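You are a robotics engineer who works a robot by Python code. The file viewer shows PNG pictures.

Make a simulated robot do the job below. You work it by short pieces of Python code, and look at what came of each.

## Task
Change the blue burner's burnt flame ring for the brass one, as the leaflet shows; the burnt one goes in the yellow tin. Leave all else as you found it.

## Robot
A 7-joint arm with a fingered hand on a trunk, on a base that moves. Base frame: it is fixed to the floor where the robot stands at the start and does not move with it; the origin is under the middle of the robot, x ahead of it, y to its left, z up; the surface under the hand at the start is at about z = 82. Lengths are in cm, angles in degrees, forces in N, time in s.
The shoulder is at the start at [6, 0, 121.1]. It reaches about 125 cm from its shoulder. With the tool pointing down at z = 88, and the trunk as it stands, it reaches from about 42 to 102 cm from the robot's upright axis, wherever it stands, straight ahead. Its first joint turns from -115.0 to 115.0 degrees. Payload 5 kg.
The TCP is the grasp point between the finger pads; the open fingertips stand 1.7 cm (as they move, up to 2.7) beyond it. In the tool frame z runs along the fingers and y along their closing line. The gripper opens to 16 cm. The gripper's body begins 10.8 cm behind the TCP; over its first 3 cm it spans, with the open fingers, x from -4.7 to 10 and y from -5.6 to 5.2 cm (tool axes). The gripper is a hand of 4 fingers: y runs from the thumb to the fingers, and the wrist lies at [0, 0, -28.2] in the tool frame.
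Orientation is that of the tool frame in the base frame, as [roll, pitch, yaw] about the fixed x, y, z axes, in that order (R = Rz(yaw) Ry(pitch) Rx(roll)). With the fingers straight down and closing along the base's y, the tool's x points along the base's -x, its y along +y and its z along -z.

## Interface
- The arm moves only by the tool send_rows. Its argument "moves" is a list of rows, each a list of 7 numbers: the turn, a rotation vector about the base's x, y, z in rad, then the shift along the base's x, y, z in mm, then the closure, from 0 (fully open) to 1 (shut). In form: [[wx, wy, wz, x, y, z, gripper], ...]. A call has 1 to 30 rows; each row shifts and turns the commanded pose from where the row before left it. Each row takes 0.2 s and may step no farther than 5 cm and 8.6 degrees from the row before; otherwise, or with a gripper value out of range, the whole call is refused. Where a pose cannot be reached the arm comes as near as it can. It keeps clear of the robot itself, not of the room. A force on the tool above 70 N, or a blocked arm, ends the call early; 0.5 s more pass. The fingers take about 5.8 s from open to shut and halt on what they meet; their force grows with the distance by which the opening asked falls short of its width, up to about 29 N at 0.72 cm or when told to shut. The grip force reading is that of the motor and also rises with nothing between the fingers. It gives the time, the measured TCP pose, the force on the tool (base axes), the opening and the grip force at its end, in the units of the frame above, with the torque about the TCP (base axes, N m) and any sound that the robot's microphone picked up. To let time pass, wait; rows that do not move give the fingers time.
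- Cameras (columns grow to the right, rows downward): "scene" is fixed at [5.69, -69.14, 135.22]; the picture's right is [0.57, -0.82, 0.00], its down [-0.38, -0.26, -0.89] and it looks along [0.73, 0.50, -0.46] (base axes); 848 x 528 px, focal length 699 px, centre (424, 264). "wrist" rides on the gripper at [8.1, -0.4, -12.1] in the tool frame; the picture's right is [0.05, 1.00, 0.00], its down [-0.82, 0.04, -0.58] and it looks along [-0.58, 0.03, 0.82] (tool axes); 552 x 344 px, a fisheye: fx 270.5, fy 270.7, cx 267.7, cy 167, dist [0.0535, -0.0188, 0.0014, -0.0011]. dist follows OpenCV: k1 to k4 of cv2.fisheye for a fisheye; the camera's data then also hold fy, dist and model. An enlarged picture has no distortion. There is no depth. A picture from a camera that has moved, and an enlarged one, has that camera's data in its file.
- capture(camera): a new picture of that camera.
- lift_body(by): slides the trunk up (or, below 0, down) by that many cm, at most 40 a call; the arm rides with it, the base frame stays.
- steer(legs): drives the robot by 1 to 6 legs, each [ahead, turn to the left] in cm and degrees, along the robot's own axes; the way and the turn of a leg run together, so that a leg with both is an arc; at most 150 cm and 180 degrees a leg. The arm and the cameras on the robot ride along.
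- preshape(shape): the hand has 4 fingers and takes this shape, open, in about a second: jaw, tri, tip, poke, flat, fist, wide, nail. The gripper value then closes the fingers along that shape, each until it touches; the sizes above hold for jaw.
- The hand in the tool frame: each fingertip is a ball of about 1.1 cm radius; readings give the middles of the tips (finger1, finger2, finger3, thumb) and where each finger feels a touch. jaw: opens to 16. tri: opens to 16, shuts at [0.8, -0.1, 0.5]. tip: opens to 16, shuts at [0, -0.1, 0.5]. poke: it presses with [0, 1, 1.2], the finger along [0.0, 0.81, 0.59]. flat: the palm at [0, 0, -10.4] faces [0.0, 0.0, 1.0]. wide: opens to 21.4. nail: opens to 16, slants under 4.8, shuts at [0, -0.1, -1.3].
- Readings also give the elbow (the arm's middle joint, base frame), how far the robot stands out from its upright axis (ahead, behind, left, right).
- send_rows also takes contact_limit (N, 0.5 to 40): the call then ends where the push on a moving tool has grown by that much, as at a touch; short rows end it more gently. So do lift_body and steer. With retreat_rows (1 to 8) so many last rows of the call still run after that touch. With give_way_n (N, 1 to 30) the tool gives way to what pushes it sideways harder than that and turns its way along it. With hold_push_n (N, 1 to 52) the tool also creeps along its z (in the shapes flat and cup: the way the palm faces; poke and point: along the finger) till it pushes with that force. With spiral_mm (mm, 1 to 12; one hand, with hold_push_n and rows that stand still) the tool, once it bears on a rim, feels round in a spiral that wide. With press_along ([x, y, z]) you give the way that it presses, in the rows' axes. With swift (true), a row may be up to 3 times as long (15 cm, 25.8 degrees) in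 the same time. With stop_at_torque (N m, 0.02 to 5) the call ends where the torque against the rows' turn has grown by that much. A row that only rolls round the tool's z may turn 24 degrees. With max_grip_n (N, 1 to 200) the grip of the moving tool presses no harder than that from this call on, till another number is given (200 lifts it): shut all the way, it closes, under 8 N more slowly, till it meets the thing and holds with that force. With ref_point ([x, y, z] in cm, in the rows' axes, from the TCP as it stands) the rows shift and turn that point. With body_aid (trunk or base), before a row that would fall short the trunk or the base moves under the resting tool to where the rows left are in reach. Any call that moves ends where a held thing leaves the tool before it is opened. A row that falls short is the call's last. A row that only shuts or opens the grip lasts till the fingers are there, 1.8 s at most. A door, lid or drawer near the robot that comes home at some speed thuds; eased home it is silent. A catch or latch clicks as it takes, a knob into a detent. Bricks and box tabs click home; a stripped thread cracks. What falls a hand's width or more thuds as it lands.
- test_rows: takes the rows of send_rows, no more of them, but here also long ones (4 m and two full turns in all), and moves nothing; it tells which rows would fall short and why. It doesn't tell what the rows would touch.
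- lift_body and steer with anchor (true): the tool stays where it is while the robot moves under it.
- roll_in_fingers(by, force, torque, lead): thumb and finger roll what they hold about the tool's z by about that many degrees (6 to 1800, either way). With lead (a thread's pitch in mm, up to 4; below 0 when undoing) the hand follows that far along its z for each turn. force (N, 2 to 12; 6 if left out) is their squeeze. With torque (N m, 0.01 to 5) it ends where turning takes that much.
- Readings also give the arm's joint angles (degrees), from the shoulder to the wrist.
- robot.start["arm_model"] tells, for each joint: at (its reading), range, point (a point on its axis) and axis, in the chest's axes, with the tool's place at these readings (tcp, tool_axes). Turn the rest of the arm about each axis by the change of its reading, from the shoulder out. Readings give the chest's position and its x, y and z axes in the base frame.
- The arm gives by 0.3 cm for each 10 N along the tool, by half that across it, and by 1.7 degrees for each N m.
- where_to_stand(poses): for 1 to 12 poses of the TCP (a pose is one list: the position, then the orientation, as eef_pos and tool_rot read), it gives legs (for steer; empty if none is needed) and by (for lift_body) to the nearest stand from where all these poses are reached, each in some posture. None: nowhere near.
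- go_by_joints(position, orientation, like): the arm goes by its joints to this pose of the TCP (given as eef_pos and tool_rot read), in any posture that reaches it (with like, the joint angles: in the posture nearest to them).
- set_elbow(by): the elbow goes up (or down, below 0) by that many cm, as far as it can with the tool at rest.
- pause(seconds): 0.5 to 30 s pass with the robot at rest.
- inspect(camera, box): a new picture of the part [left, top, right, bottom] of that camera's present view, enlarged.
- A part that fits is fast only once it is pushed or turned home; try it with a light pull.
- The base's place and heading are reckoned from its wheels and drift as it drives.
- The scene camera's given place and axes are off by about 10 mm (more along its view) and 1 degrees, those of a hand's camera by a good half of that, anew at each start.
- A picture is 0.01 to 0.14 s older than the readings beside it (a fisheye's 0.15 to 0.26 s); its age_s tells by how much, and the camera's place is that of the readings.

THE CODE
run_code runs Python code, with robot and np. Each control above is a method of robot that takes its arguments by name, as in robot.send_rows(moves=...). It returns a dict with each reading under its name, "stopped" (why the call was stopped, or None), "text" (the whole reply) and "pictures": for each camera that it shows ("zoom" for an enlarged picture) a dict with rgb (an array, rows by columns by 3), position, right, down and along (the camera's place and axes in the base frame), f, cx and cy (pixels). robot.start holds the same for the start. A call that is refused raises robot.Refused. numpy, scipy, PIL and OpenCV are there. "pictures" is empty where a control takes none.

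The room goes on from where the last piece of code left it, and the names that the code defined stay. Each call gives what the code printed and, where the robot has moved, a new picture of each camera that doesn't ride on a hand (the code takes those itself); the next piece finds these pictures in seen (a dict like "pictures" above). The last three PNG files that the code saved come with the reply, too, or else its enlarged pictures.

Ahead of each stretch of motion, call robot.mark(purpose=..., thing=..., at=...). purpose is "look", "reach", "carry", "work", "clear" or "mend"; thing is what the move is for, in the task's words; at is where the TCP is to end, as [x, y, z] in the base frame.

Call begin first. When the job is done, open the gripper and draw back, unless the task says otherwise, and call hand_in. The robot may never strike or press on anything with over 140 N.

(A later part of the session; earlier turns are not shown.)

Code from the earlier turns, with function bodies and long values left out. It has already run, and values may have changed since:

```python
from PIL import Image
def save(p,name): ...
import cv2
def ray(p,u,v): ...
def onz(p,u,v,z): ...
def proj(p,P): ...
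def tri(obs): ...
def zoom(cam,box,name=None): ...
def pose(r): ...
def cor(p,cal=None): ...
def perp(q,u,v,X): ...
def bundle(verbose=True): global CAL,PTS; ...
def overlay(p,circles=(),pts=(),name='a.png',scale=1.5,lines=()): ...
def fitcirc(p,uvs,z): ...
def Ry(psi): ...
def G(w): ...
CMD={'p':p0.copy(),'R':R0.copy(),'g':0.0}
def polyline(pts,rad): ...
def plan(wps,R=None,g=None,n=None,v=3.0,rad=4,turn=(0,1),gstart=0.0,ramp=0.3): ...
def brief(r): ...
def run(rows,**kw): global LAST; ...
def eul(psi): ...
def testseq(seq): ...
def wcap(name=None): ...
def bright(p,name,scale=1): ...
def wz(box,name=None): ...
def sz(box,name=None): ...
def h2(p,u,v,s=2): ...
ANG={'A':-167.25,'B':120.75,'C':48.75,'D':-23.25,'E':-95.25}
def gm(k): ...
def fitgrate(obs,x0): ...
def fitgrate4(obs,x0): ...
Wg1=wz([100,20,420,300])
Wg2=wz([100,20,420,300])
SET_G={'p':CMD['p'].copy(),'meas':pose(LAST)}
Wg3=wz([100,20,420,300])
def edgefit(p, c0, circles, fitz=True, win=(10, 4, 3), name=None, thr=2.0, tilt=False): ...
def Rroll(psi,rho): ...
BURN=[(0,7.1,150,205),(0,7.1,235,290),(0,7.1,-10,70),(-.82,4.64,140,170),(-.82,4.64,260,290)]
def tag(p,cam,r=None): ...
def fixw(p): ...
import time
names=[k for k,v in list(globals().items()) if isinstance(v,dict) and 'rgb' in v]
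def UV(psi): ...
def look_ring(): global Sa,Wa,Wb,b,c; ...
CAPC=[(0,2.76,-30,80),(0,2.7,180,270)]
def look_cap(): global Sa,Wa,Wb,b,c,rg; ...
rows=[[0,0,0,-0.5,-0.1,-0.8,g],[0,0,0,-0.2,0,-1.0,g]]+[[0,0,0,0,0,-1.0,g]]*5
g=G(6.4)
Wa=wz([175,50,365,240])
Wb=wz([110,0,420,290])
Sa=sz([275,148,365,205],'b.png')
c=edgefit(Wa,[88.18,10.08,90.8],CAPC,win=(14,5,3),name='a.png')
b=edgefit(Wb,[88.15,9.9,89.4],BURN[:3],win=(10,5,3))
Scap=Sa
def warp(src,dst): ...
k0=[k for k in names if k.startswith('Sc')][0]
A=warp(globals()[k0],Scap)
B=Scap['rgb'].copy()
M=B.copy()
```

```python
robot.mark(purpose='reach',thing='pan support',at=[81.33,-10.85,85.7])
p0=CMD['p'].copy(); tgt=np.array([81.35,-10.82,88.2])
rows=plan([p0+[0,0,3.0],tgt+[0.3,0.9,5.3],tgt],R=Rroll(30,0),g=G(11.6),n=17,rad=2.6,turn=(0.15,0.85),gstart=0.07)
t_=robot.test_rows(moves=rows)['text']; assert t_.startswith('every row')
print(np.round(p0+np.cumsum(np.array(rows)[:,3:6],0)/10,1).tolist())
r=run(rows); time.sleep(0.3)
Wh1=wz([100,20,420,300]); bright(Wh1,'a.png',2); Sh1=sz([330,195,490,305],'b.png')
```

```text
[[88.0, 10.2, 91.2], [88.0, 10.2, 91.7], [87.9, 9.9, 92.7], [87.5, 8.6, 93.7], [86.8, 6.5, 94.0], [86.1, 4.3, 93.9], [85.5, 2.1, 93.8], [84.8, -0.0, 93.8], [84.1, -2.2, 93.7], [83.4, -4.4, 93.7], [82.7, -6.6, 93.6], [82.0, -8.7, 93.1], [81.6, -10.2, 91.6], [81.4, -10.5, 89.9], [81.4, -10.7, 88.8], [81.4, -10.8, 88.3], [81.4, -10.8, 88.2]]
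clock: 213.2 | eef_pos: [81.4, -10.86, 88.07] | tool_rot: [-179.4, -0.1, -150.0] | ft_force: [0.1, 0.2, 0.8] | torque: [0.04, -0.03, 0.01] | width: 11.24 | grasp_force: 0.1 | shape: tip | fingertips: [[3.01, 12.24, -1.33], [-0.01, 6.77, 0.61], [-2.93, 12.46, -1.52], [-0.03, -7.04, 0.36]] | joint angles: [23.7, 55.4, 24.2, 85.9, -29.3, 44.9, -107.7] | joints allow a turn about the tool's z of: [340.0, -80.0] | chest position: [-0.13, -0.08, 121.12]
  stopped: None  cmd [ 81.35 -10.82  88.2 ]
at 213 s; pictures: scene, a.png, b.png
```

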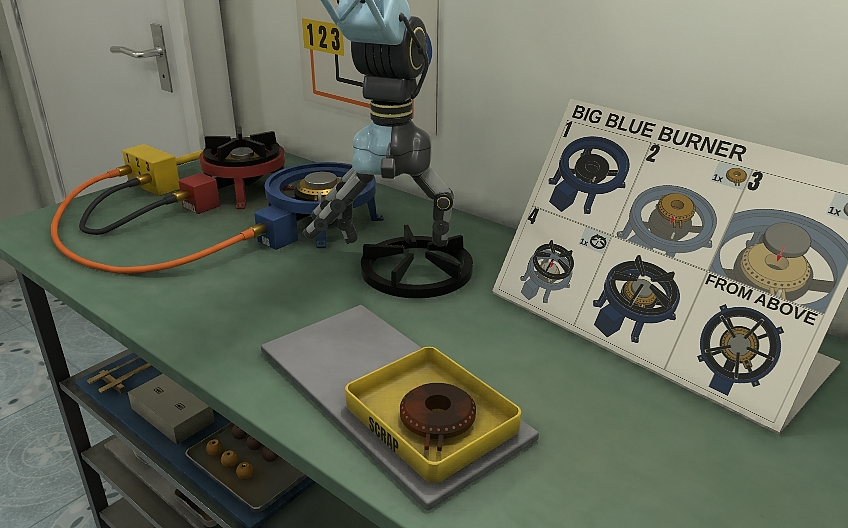

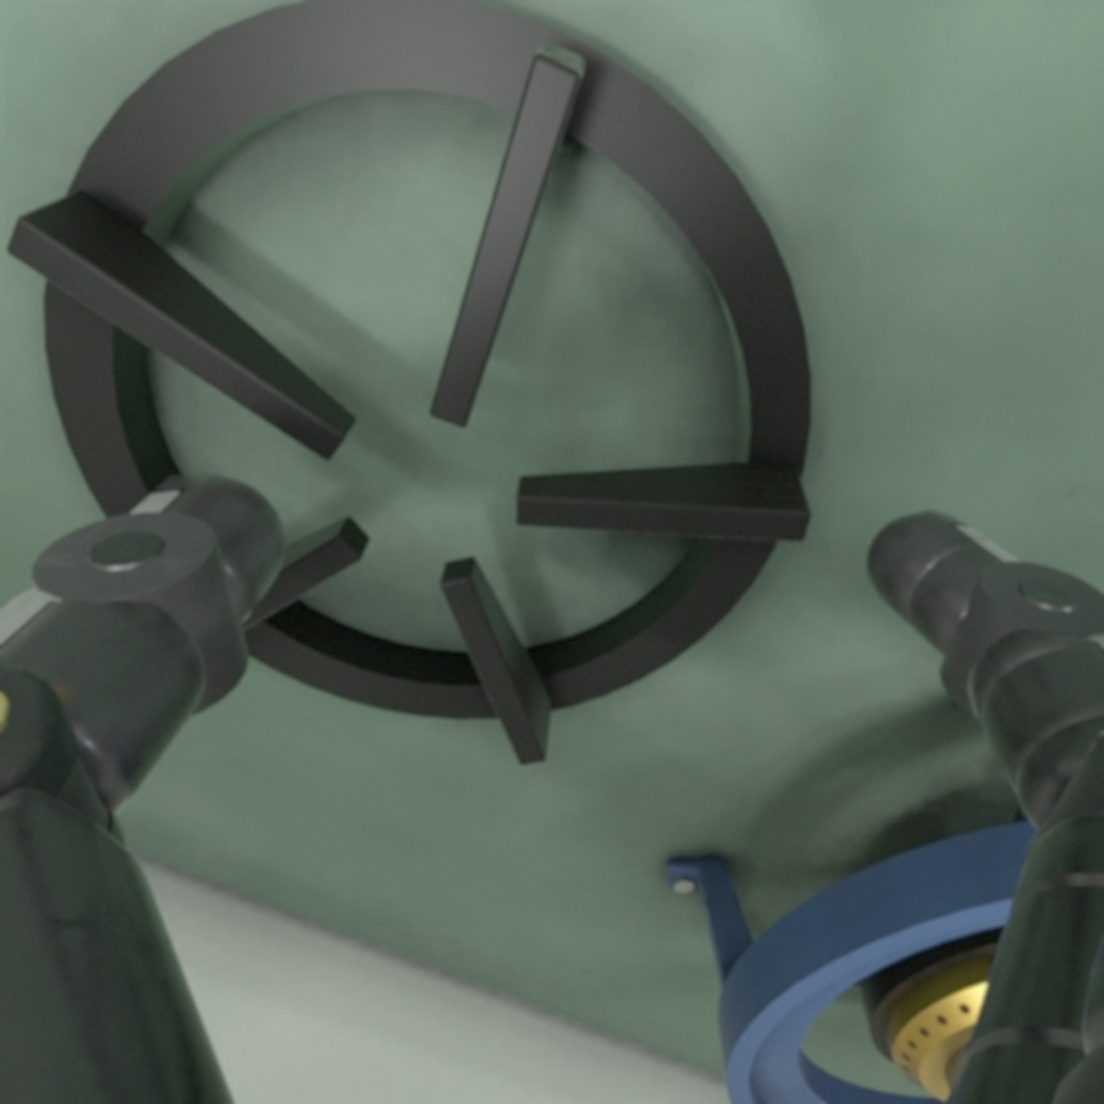

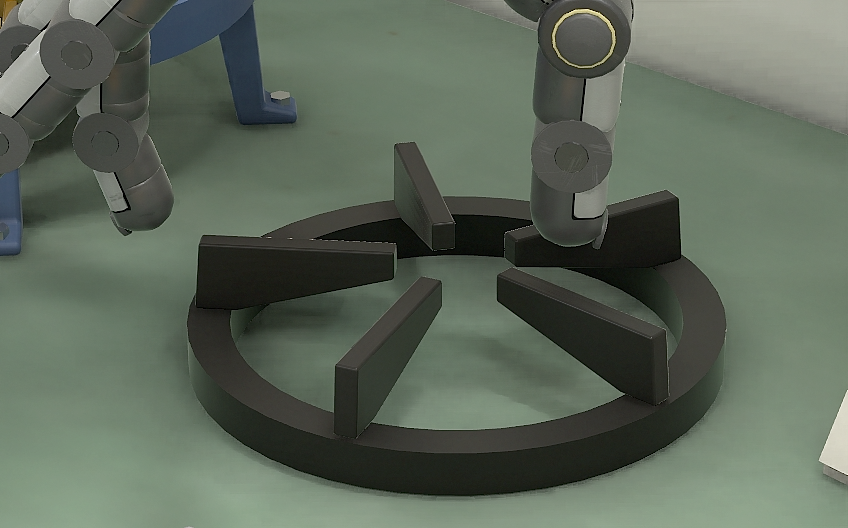

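```python
def gfit(p,d,x0):
    x=fitgrate4([(k,h2(p,*v)) for k,v in d.items()],x0); print('   tool',p['tR'].T@(x[:3]-p['tp']),' base offset',x[:3]-p['tp']); return x
x1=gfit(Wg1,dict(Ain=(427,473),Aout=(553,65),Bin=(508,572),Bout=(833,589),Cin=(439,647),Cout=(526,835)),[88,10,93.2])
x3=gfit(Wg3,dict(Ain=(421,476),Aout=(548,65),Bin=(504,574),Bout=(831,591),Cin=(435,650),Cout=(522,838)),[83,-13.8,86.1])
xh=gfit(Wh1,dict(Ain=(447,420),Aout=(558,63),Bin=(518,510),Bout=(805,526),Cin=(457,578),Cout=(532,762)),[83,-13.8,86.1])
```

```text
centre [88.28  9.98 93.19] yaw -1.0115111719409782 res [0.02 0.03 0.02 0.03 0.04 0.01]
   tool [ 0.1  -3.54 -0.42]  base offset [ 1.72 -3.1   0.41]
centre [ 83.03 -13.95  86.25] yaw -1.5476221856590184 res [0.02 0.02 0.02 0.03 0.05 0.03]
   tool [ 0.1  -3.61 -0.51]  base offset [ 1.72 -3.18  0.51]
centre [ 83.09 -13.98  86.13] yaw -1.4765644084017684 res [0.02 0.02 0.03 0.03 0.06 0.03]
   tool [ 0.1  -3.53  1.98]  base offset [ 1.69 -3.12 -1.94]
at 213 s; pictures: none, as the robot has not moved
```

```python
rows=plan([np.array([81.36,-10.84,85.7])],R=Rroll(29.5,0.2),g=G(11.1),n=8)
r=run(rows,contact_limit=5); time.sleep(0.3)
Wh2=wz([100,20,420,300]); bright(Wh2,'a.png',2)
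```

```text
clock: 215.0 | eef_pos: [81.37, -10.71, 85.7] | tool_rot: [-179.6, -0.1, -150.5] | ft_force: [0.2, 0.3, -0.1] | torque: [0.02, 0.02, -0.02] | width: 11.25 | grasp_force: 0.1 | shape: tip | fingertips: [[3.01, 12.24, -1.33], [0.01, 6.73, 0.56], [-2.93, 12.46, -1.52], [0.03, -6.77, 0.46]] | joint angles: [23.1, 57.3, 23.4, 85.5, -29.8, 43.3, -106.9] | joints allow a turn about the tool's z of: [340.0, -80.0] | chest position: [-0.15, -0.07, 121.12]
  stopped: None  cmd [ 81.36 -10.84  85.7 ]
at 215 s; pictures: scene, a.png
```

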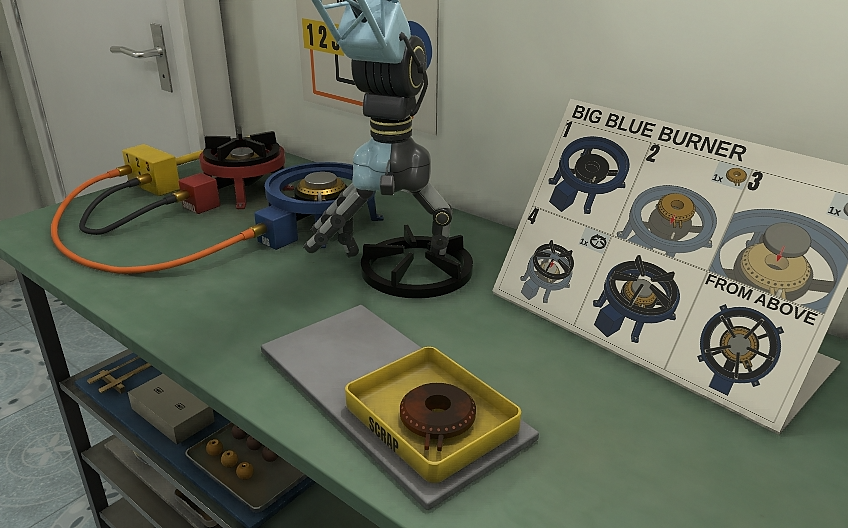

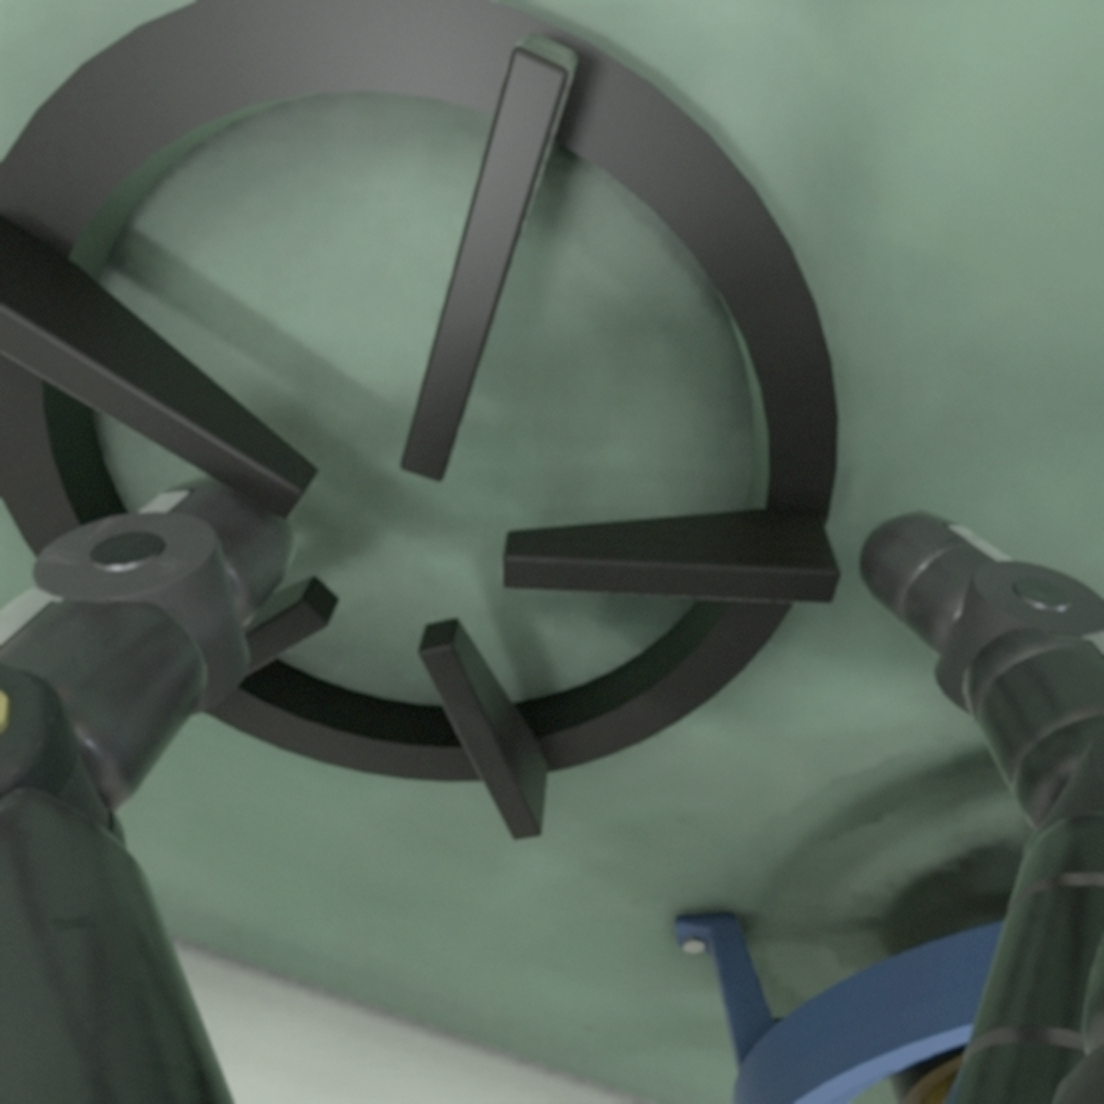

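```python
g=G(7.5)
r=run([[0,0,0,0.1,-0.4,0,g]]+[[0,0,0,0,0,0,g]]*8,max_grip_n=200); time.sleep(0.3)
Wh3=wz([100,20,420,300]); bright(Wh3,'a.png',2); Sh3=sz([330,195,490,305],'b.png')
```

```text
clock: 217.9 | eef_pos: [81.26, -10.77, 85.59] | tool_rot: [-179.9, -0.1, -150.4] | ft_force: [-0.5, 3.2, 0.4] | mean force: [0.57, 2.95, 0.0] | torque: [0.11, 0.04, 0.06] | width: 10.11 | grasp_force: 28.6 | shape: tip | fingertips: [[2.97, 9.6, 0.47], [0.02, 5.52, 0.6], [-3.0, 9.41, 0.51], [0.02, -5.96, 0.4]] | touch: [-, [-0.04, 4.87, 0.66], -, [0.0, -5.55, 0.41]] | joint angles: [23.3, 57.3, 23.6, 85.6, -29.7, 43.4, -107.1] | joints allow a turn about the tool's z of: [340.0, -80.0] | chest position: [-0.14, -0.05, 121.12]
  stopped: None  cmd [ 81.37 -10.88  85.7 ]
at 218 s; pictures: scene, a.png, b.png
```

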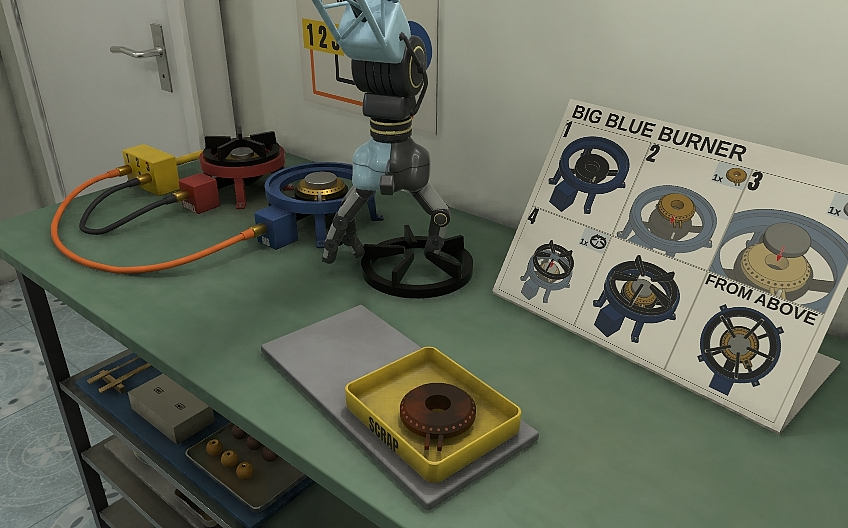

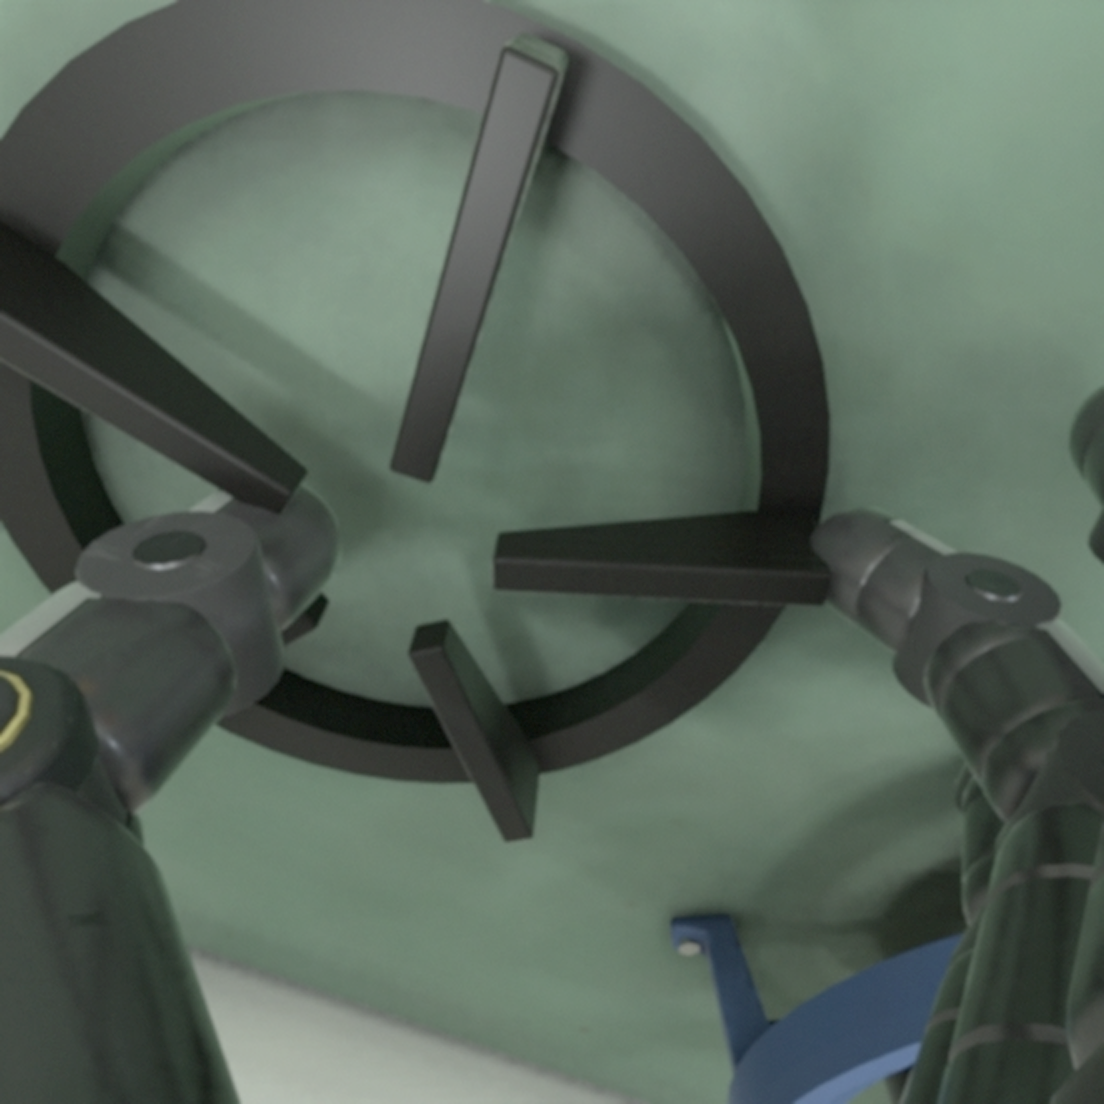

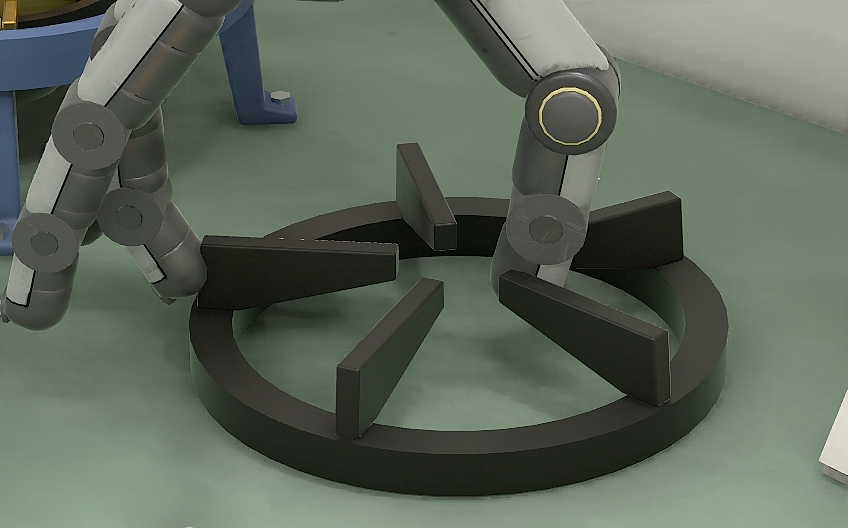

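```python
robot.mark(purpose='carry',thing='pan support',at=[86.35,13.2,92.7])
rows=plan([CMD['p']+[0,0.1,3.0]],n=9)
r=run(rows+[[0,0,0,0,0,0,CMD['g']]]*2); time.sleep(0.3)
Wh4=wz([100,20,420,300]); bright(Wh4,'a.png',2); Sh4=sz([330,185,490,295],'b.png'); bright(Wg2,'c.png',2)
```

```text
clock: 220.2 | eef_pos: [81.31, -10.8, 88.71] | tool_rot: [-179.8, -0.1, -150.6] | ft_force: [-0.8, -0.3, -10.7] | mean force: [0.23, 0.31, -11.0] | torque: [0.34, 0.21, -0.02] | width: 10.08 | grasp_force: 28.9 | shape: tip | fingertips: [[2.99, 9.38, 0.5], [-0.06, 5.34, 0.61], [-3.0, 9.41, 0.51], [-0.06, -6.11, 0.54]] | touch: [-, [0.05, 4.72, 0.73], -, [0.02, -5.52, 0.41]] | joint angles: [23.9, 55.0, 24.5, 86.0, -28.8, 45.2, -107.6] | joints allow a turn about the tool's z of: [340.0, -80.0] | chest position: [0.03, -0.04, 121.19]
  stopped: None  cmd [ 81.37 -10.78  88.7 ]
at 220 s; pictures: scene, a.png, b.png, c.png
```

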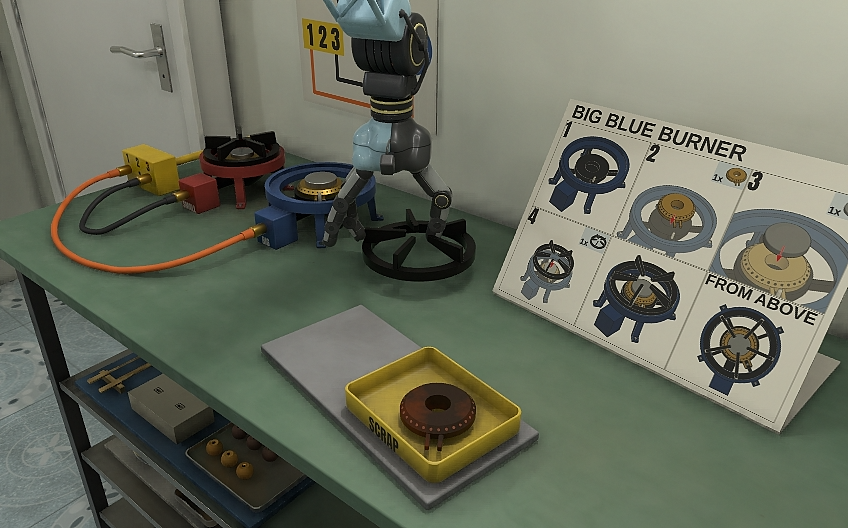

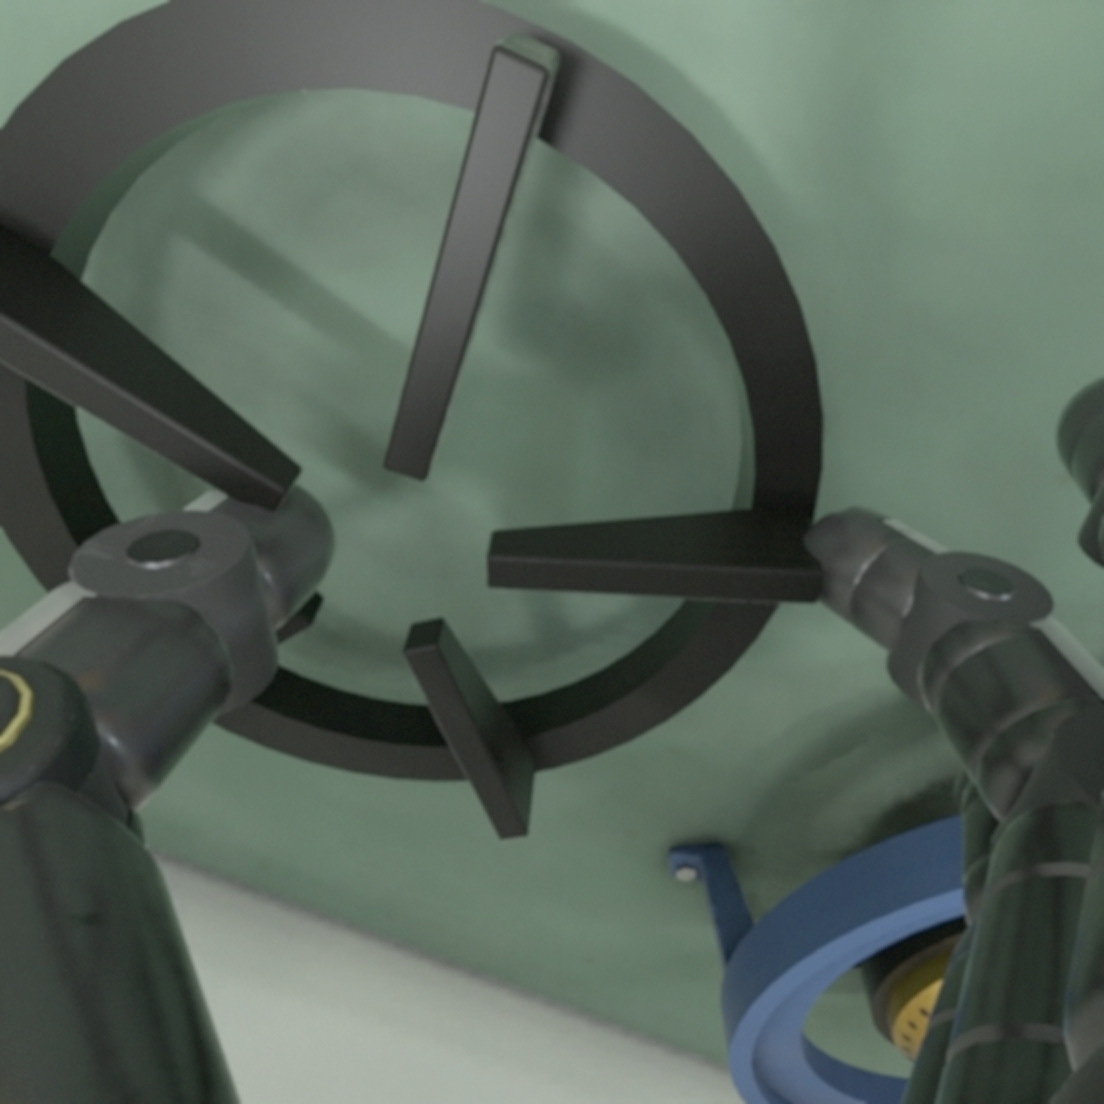

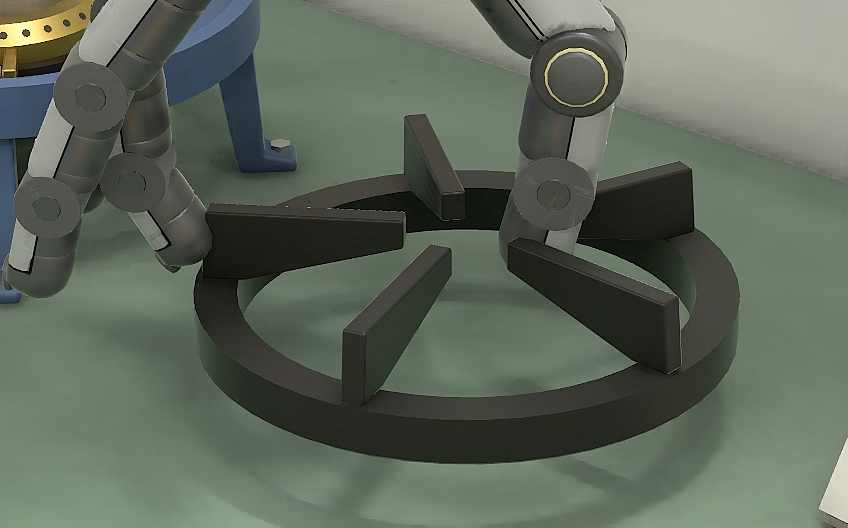

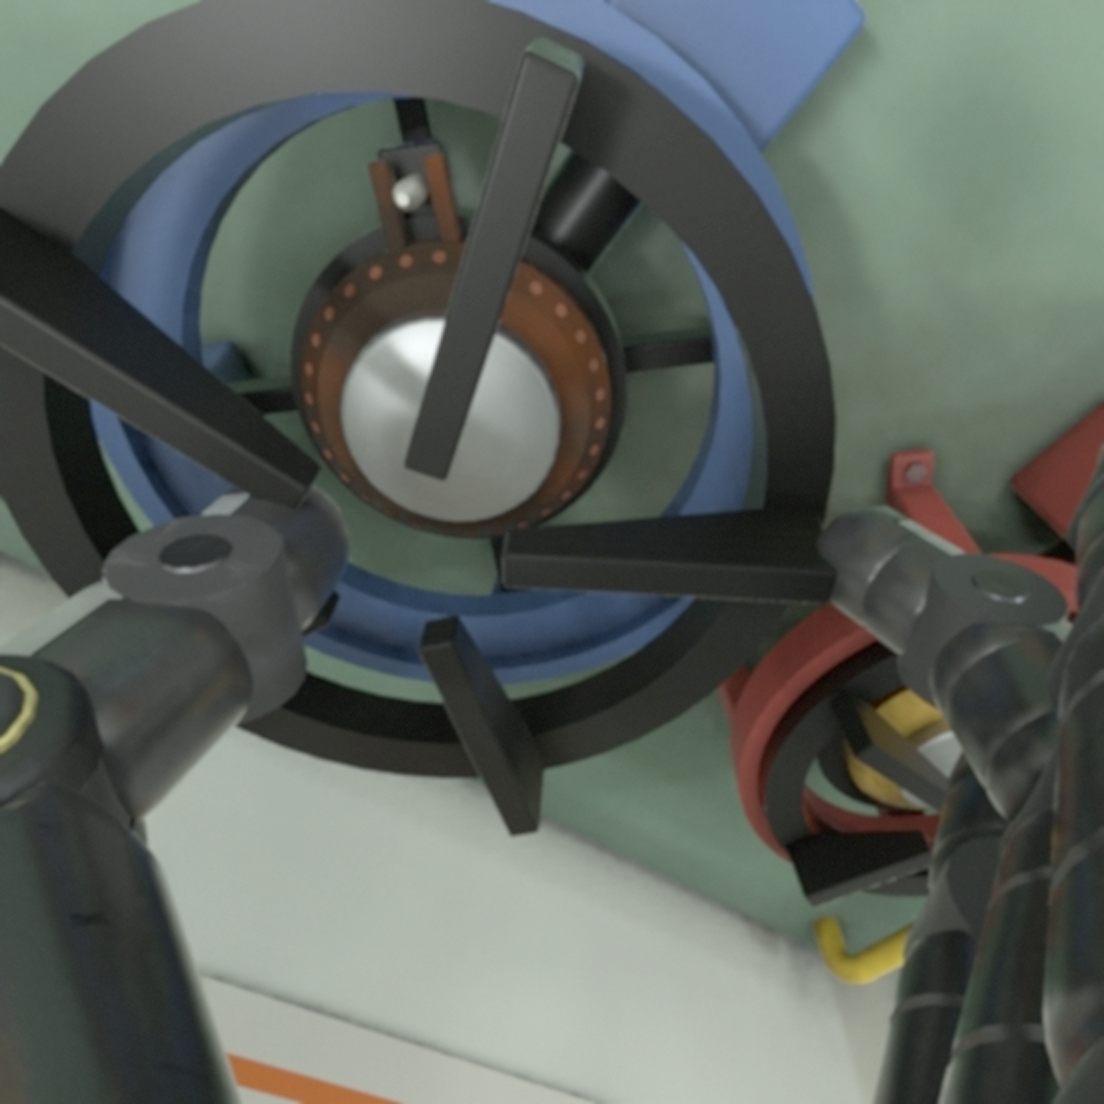

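```python
x4=gfit(Wh4,dict(Ain=(404,473),Aout=(520,59),Bin=(488,570),Bout=(817,586),Cin=(419,649),Cout=(513,837)),[83,-13.8,89.1])
off=Wh4['tR'].T@(x4[:3]-Wh4['tp'])
Rg=Rroll(30.7,0.2); o=Rg@off
tgt=np.array([88.16-o[0],9.98-o[1]-0.08,94.05]); print(tgt)
robot.mark(purpose='carry',thing='pan support',at=[float(tgt[0]),float(tgt[1]),92.7])
p0=CMD['p'].copy()
rows=plan([p0+[0.5,2.2,8.0],tgt+[-0.2,-1.0,2.6],tgt],R=Rg,n=26,rad=3,turn=(0.2,0.85))
t_=robot.test_rows(moves=rows)['text']; assert t_.startswith('every row')
r=run(rows); time.sleep(0.4)
Wh5=wz([100,20,420,300]); bright(Wh5,'a.png',2); Sh5=sz([250,125,390,215],'b.png')
```

```text
centre [ 83.11 -14.27  89.23] yaw -1.7703016753321554 res [0.02 0.01 0.02 0.04 0.05 0.02]
   tool [ 0.14 -3.91 -0.51]  base offset [ 1.8  -3.47  0.52]
[86.28 13.33 94.05]
clock: 225.8 | eef_pos: [86.26, 13.36, 94.03] | tool_rot: [-179.6, -0.2, -149.8] | ft_force: [0.3, -0.3, -12.2] | torque: [0.34, 0.23, 0.01] | width: 10.07 | grasp_force: 29.0 | shape: tip | fingertips: [[2.99, 9.38, 0.5], [-0.06, 5.34, 0.61], [-3.0, 9.41, 0.51], [-0.06, -6.11, 0.54]] | touch: [-, [0.01, 4.7, 0.71], -, [-0.04, -5.71, 0.51]] | joint angles: [5.3, 56.0, 25.8, 75.3, -26.7, 54.7, -94.2] | joints allow a turn about the tool's z of: [310.0, -90.0] | chest position: [0.03, -0.01, 121.2]
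  stopped: None  cmd [86.28 13.33 94.05]
at 226 s; pictures: scene, a.png, b.png
```

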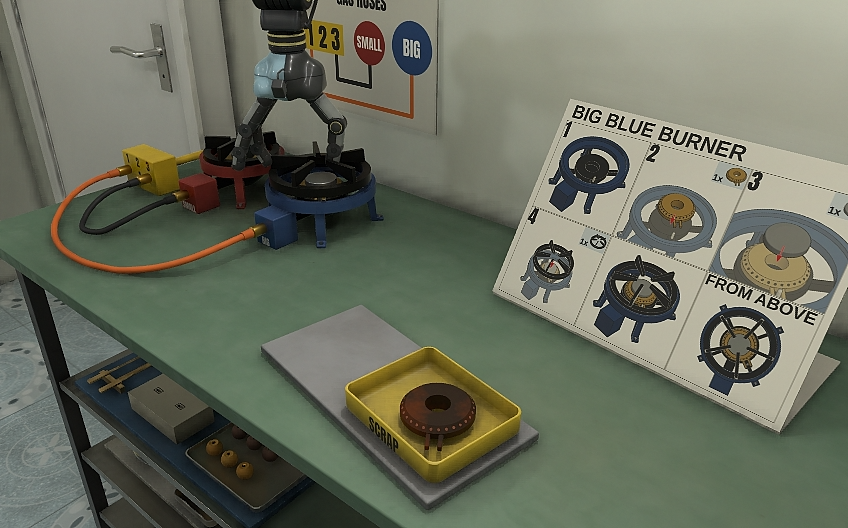

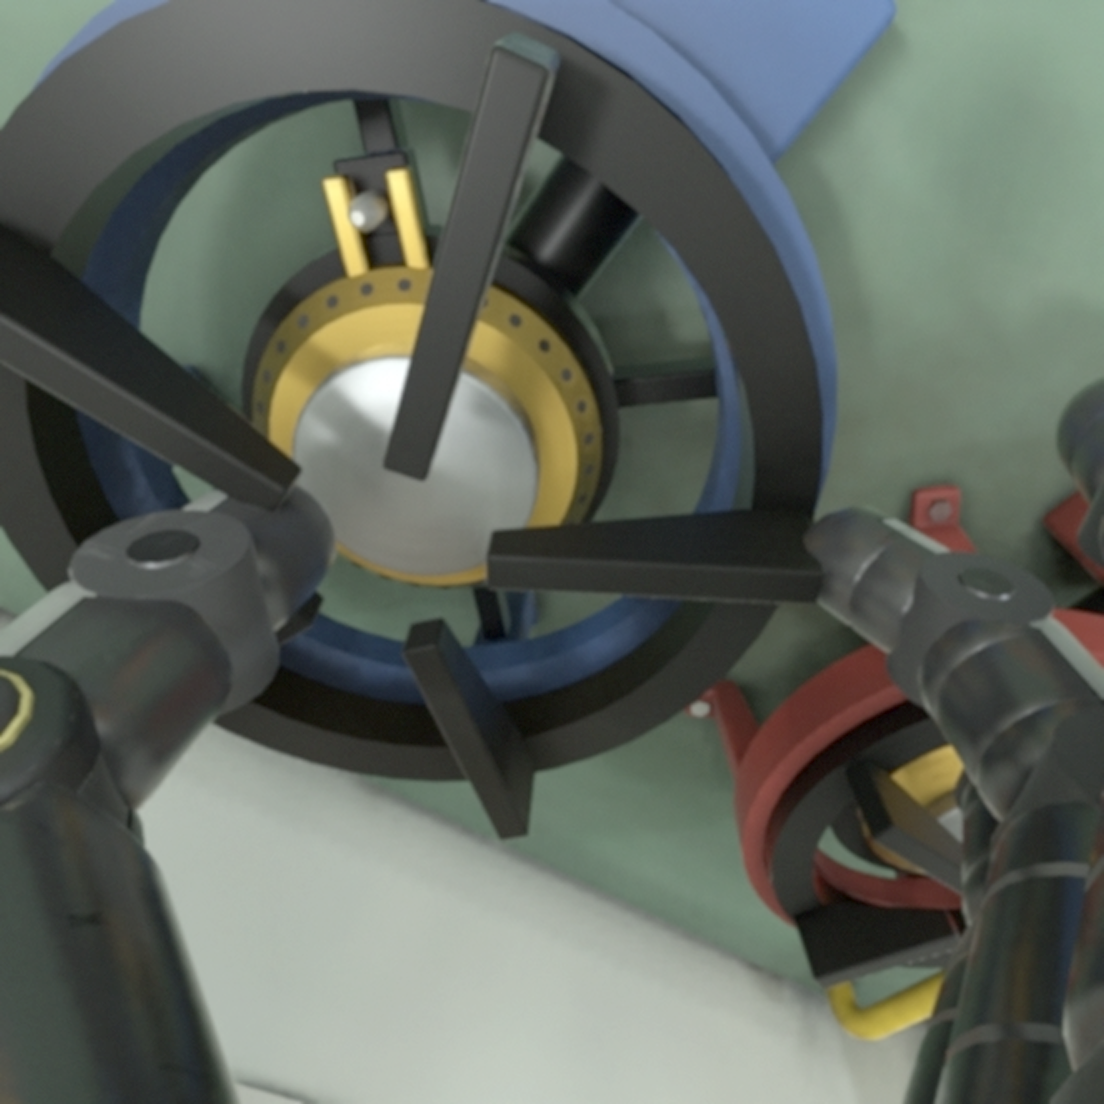

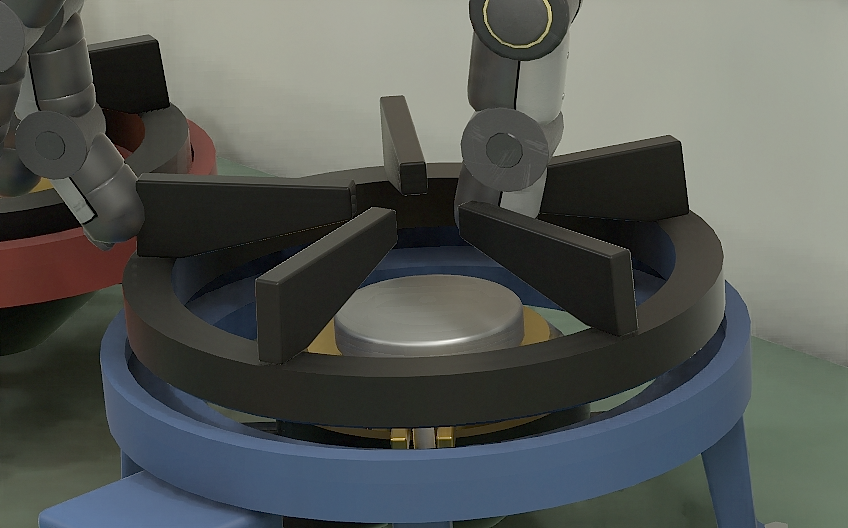

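```python
GR=[(0,8.75,125,185),(0,8.75,60,105),(0,8.75,0,40),(0,8.75,225,252)]
BU=[(0,7.1,130,160),(0,7.1,215,255),(0,7.1,5,30),(0,7.1,55,75),(-0.1,4.15,130,180),(-0.1,4.15,237,285),(0.7,9.5,130,170)]
def look_grate(W,nm=None):
    c0=W['tp']+W['tR']@(off if W is not Wg1 else [0.1,-3.54,-0.42])+[0,0,-2.3]
    g_=edgefit(W,c0,GR,win=(6,3,2),name=nm and nm[0]); b_=edgefit(W,[88.15,10,89.4],BU,win=(6,3,2),name=nm and nm[1]); print('burner - grate',b_-g_); return g_,b_
look_grate(Wg1); look_grate(Wh5,('a.png','b.png'))
gs=edgefit(Sh5,[88,10,92.15],[(0,8.75,-50,-30),(0,8.75,20,35),(0,8.75,-75,-50),(-1.6,8.75,170,270),(0,8.75,128,150)],win=(8,4,3),name='c.png')
bs=edgefit(Sh5,[88,10,90.0],[(0,9.5,-60,-30),(0,9.5,120,150),(0,8.85,170,270)],win=(8,4,3),fitz=False)
u5,v5=UV(43.9); print('scene lateral',(bs-gs)@v5,'along',(bs-gs)@u5)
```

```text
fit [88.29  9.93 90.88] tilt [0. 0.] n 52 med 0.013 tool [ 0.11 -3.59  1.9 ]
fit [88.15 10.02 89.4 ] tilt [0. 0.] n 65 med 0.015 tool [ 0.17 -3.45  3.38]
burner - grate [-0.14  0.09 -1.48]
fit [88.12  9.88 92.21] tilt [0. 0.] n 50 med 0.011 tool [ 0.13 -3.93  1.85]
fit [88.07  9.95 89.5 ] tilt [0. 0.] n 74 med 0.012 tool [ 0.13 -3.82  4.56]
burner - grate [-0.05  0.07 -2.72]
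fit [88.17 10.12 92.04] tilt [0. 0.] n 57 med 0.02 tool 
fit [87.85  9.93 90.  ] tilt [0. 0.] n 50 med 0.019 tool 
scene lateral 0.08587242052162196 along -0.36928008421285324
at 226 s; pictures: a.png, b.png, c.png
```

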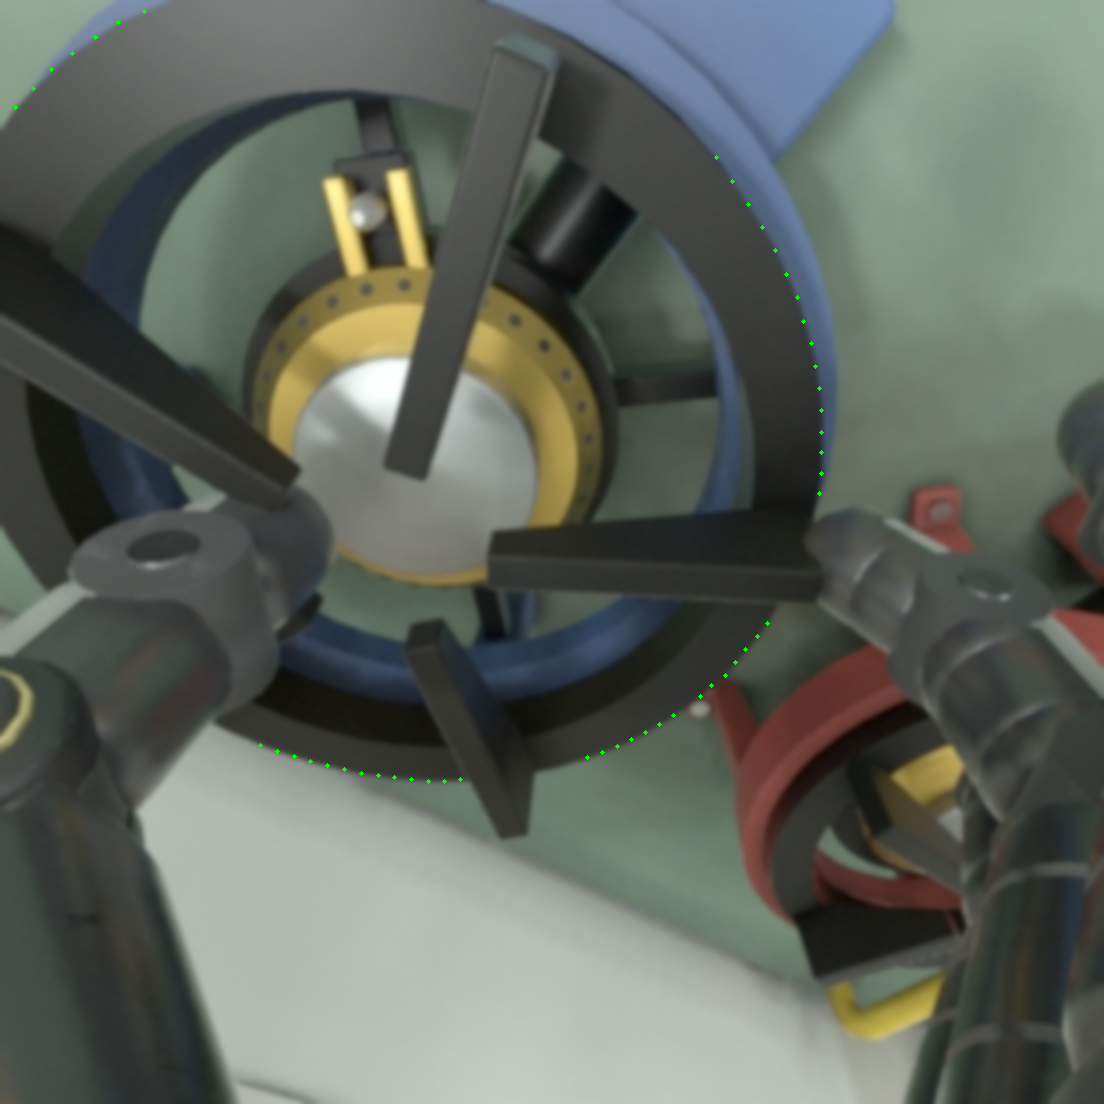

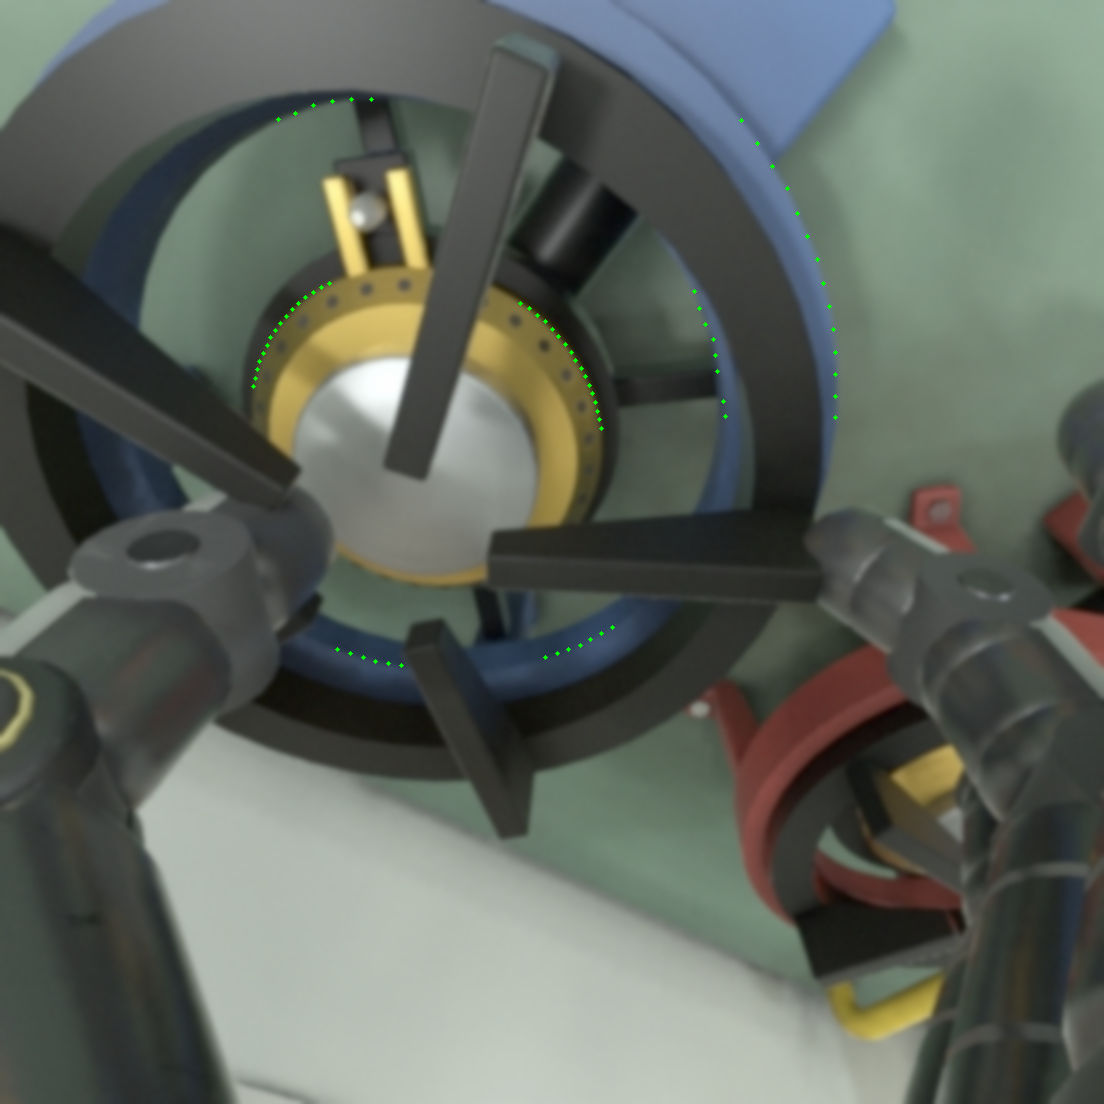

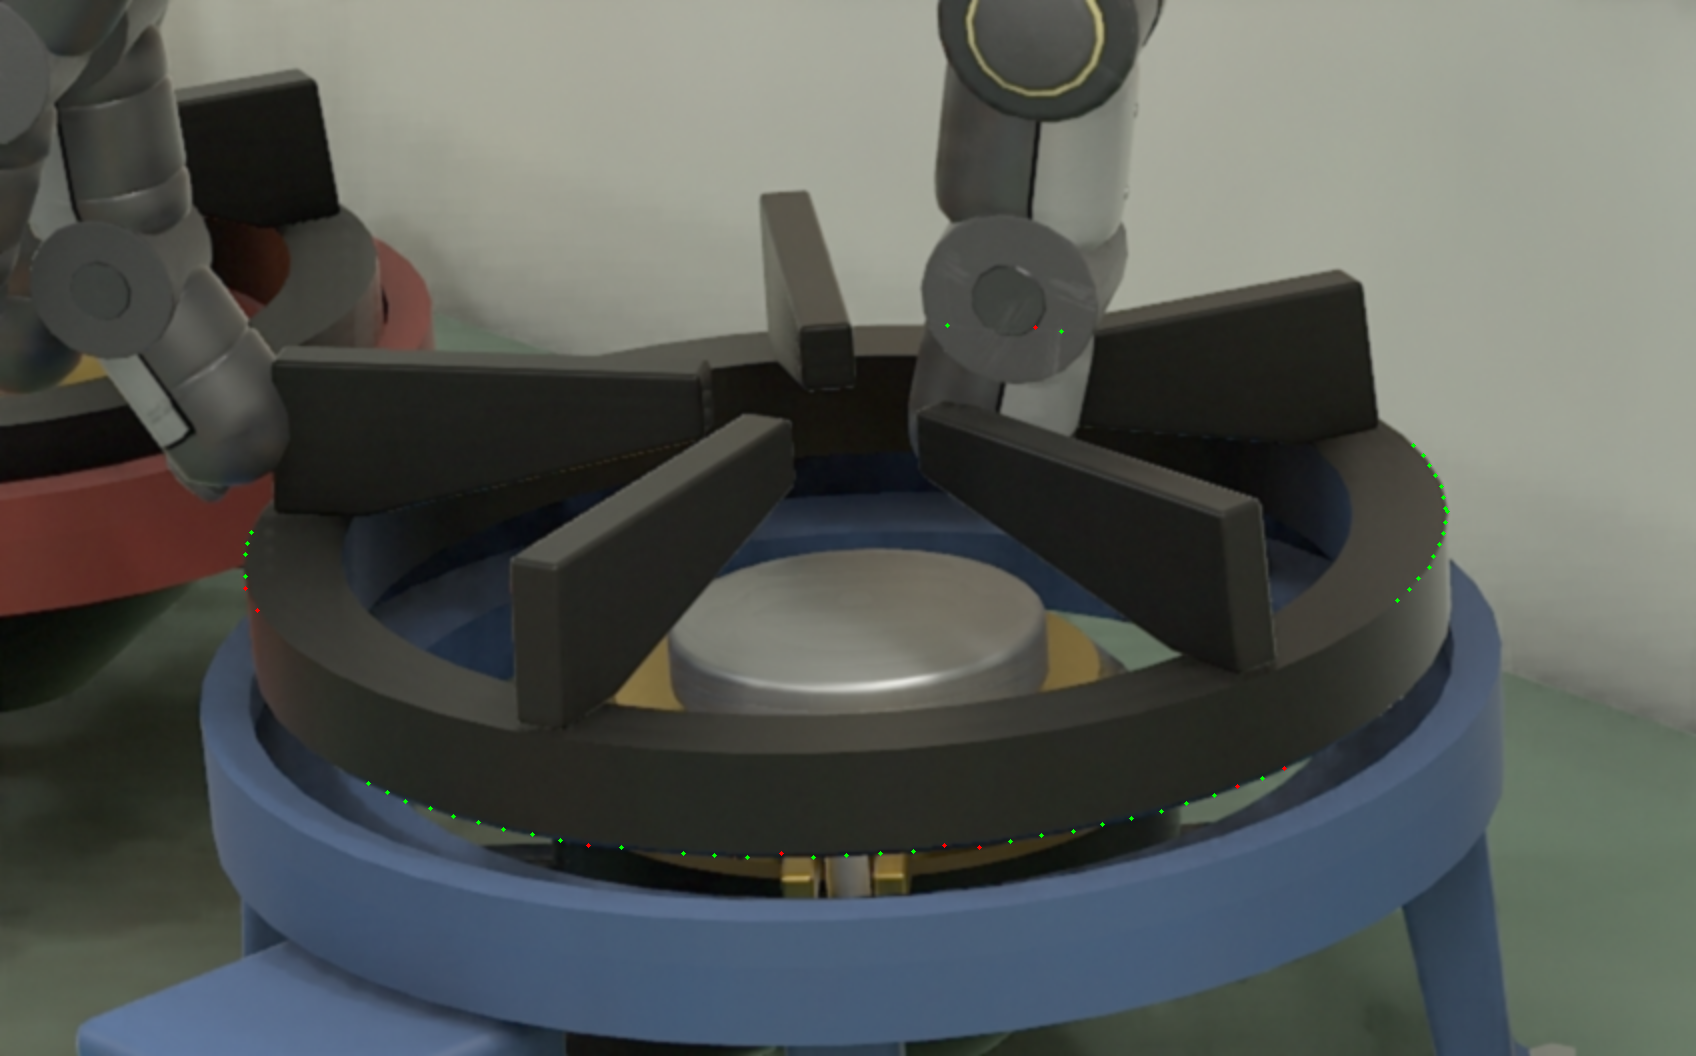

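```python
g=CMD['g']
rows=[[0,0,0,-0.2,0.3,-1.2,g],[0,0,0,-0.1,0.1,-1.5,g]]+[[0,0,0,0,0,-1.3,g]]*10
r=run(rows,contact_limit=10); time.sleep(0.4)
Wh6=wz([100,20,420,300]); Sh6=sz([250,125,390,215],'c.png')
look_grate(Wh6,('a.png','b.png'))
```

```text
clock: 228.4 | eef_pos: [86.17, 13.39, 92.69] | tool_rot: [-179.7, 0.0, -149.6] | ft_force: [-1.4, -0.3, -6.1] | torque: [0.27, 0.19, -0.06] | width: 10.07 | grasp_force: 28.7 | shape: tip | fingertips: [[2.99, 9.38, 0.5], [-0.06, 5.34, 0.61], [-3.0, 9.41, 0.51], [-0.06, -6.11, 0.54]] | touch: [-, [0.01, 4.73, 0.73], -, [0.03, -5.57, 0.49]] | joint angles: [5.1, 56.9, 25.4, 75.4, -27.0, 53.7, -93.9] | joints allow a turn about the tool's z of: [310.0, -90.0] | chest position: [-0.0, -0.02, 121.21]
  stopped: None  cmd [86.25 13.37 92.48]
fit [88.05  9.94 90.89] tilt [0. 0.] n 53 med 0.014 tool [ 0.13 -3.91  1.82]
fit [88.07 10.08 89.55] tilt [0. 0.] n 70 med 0.02 tool [ 0.04 -3.8   3.16]
burner - grate [ 0.02  0.14 -1.34]
at 228 s; pictures: scene, c.png, a.png, b.png
```

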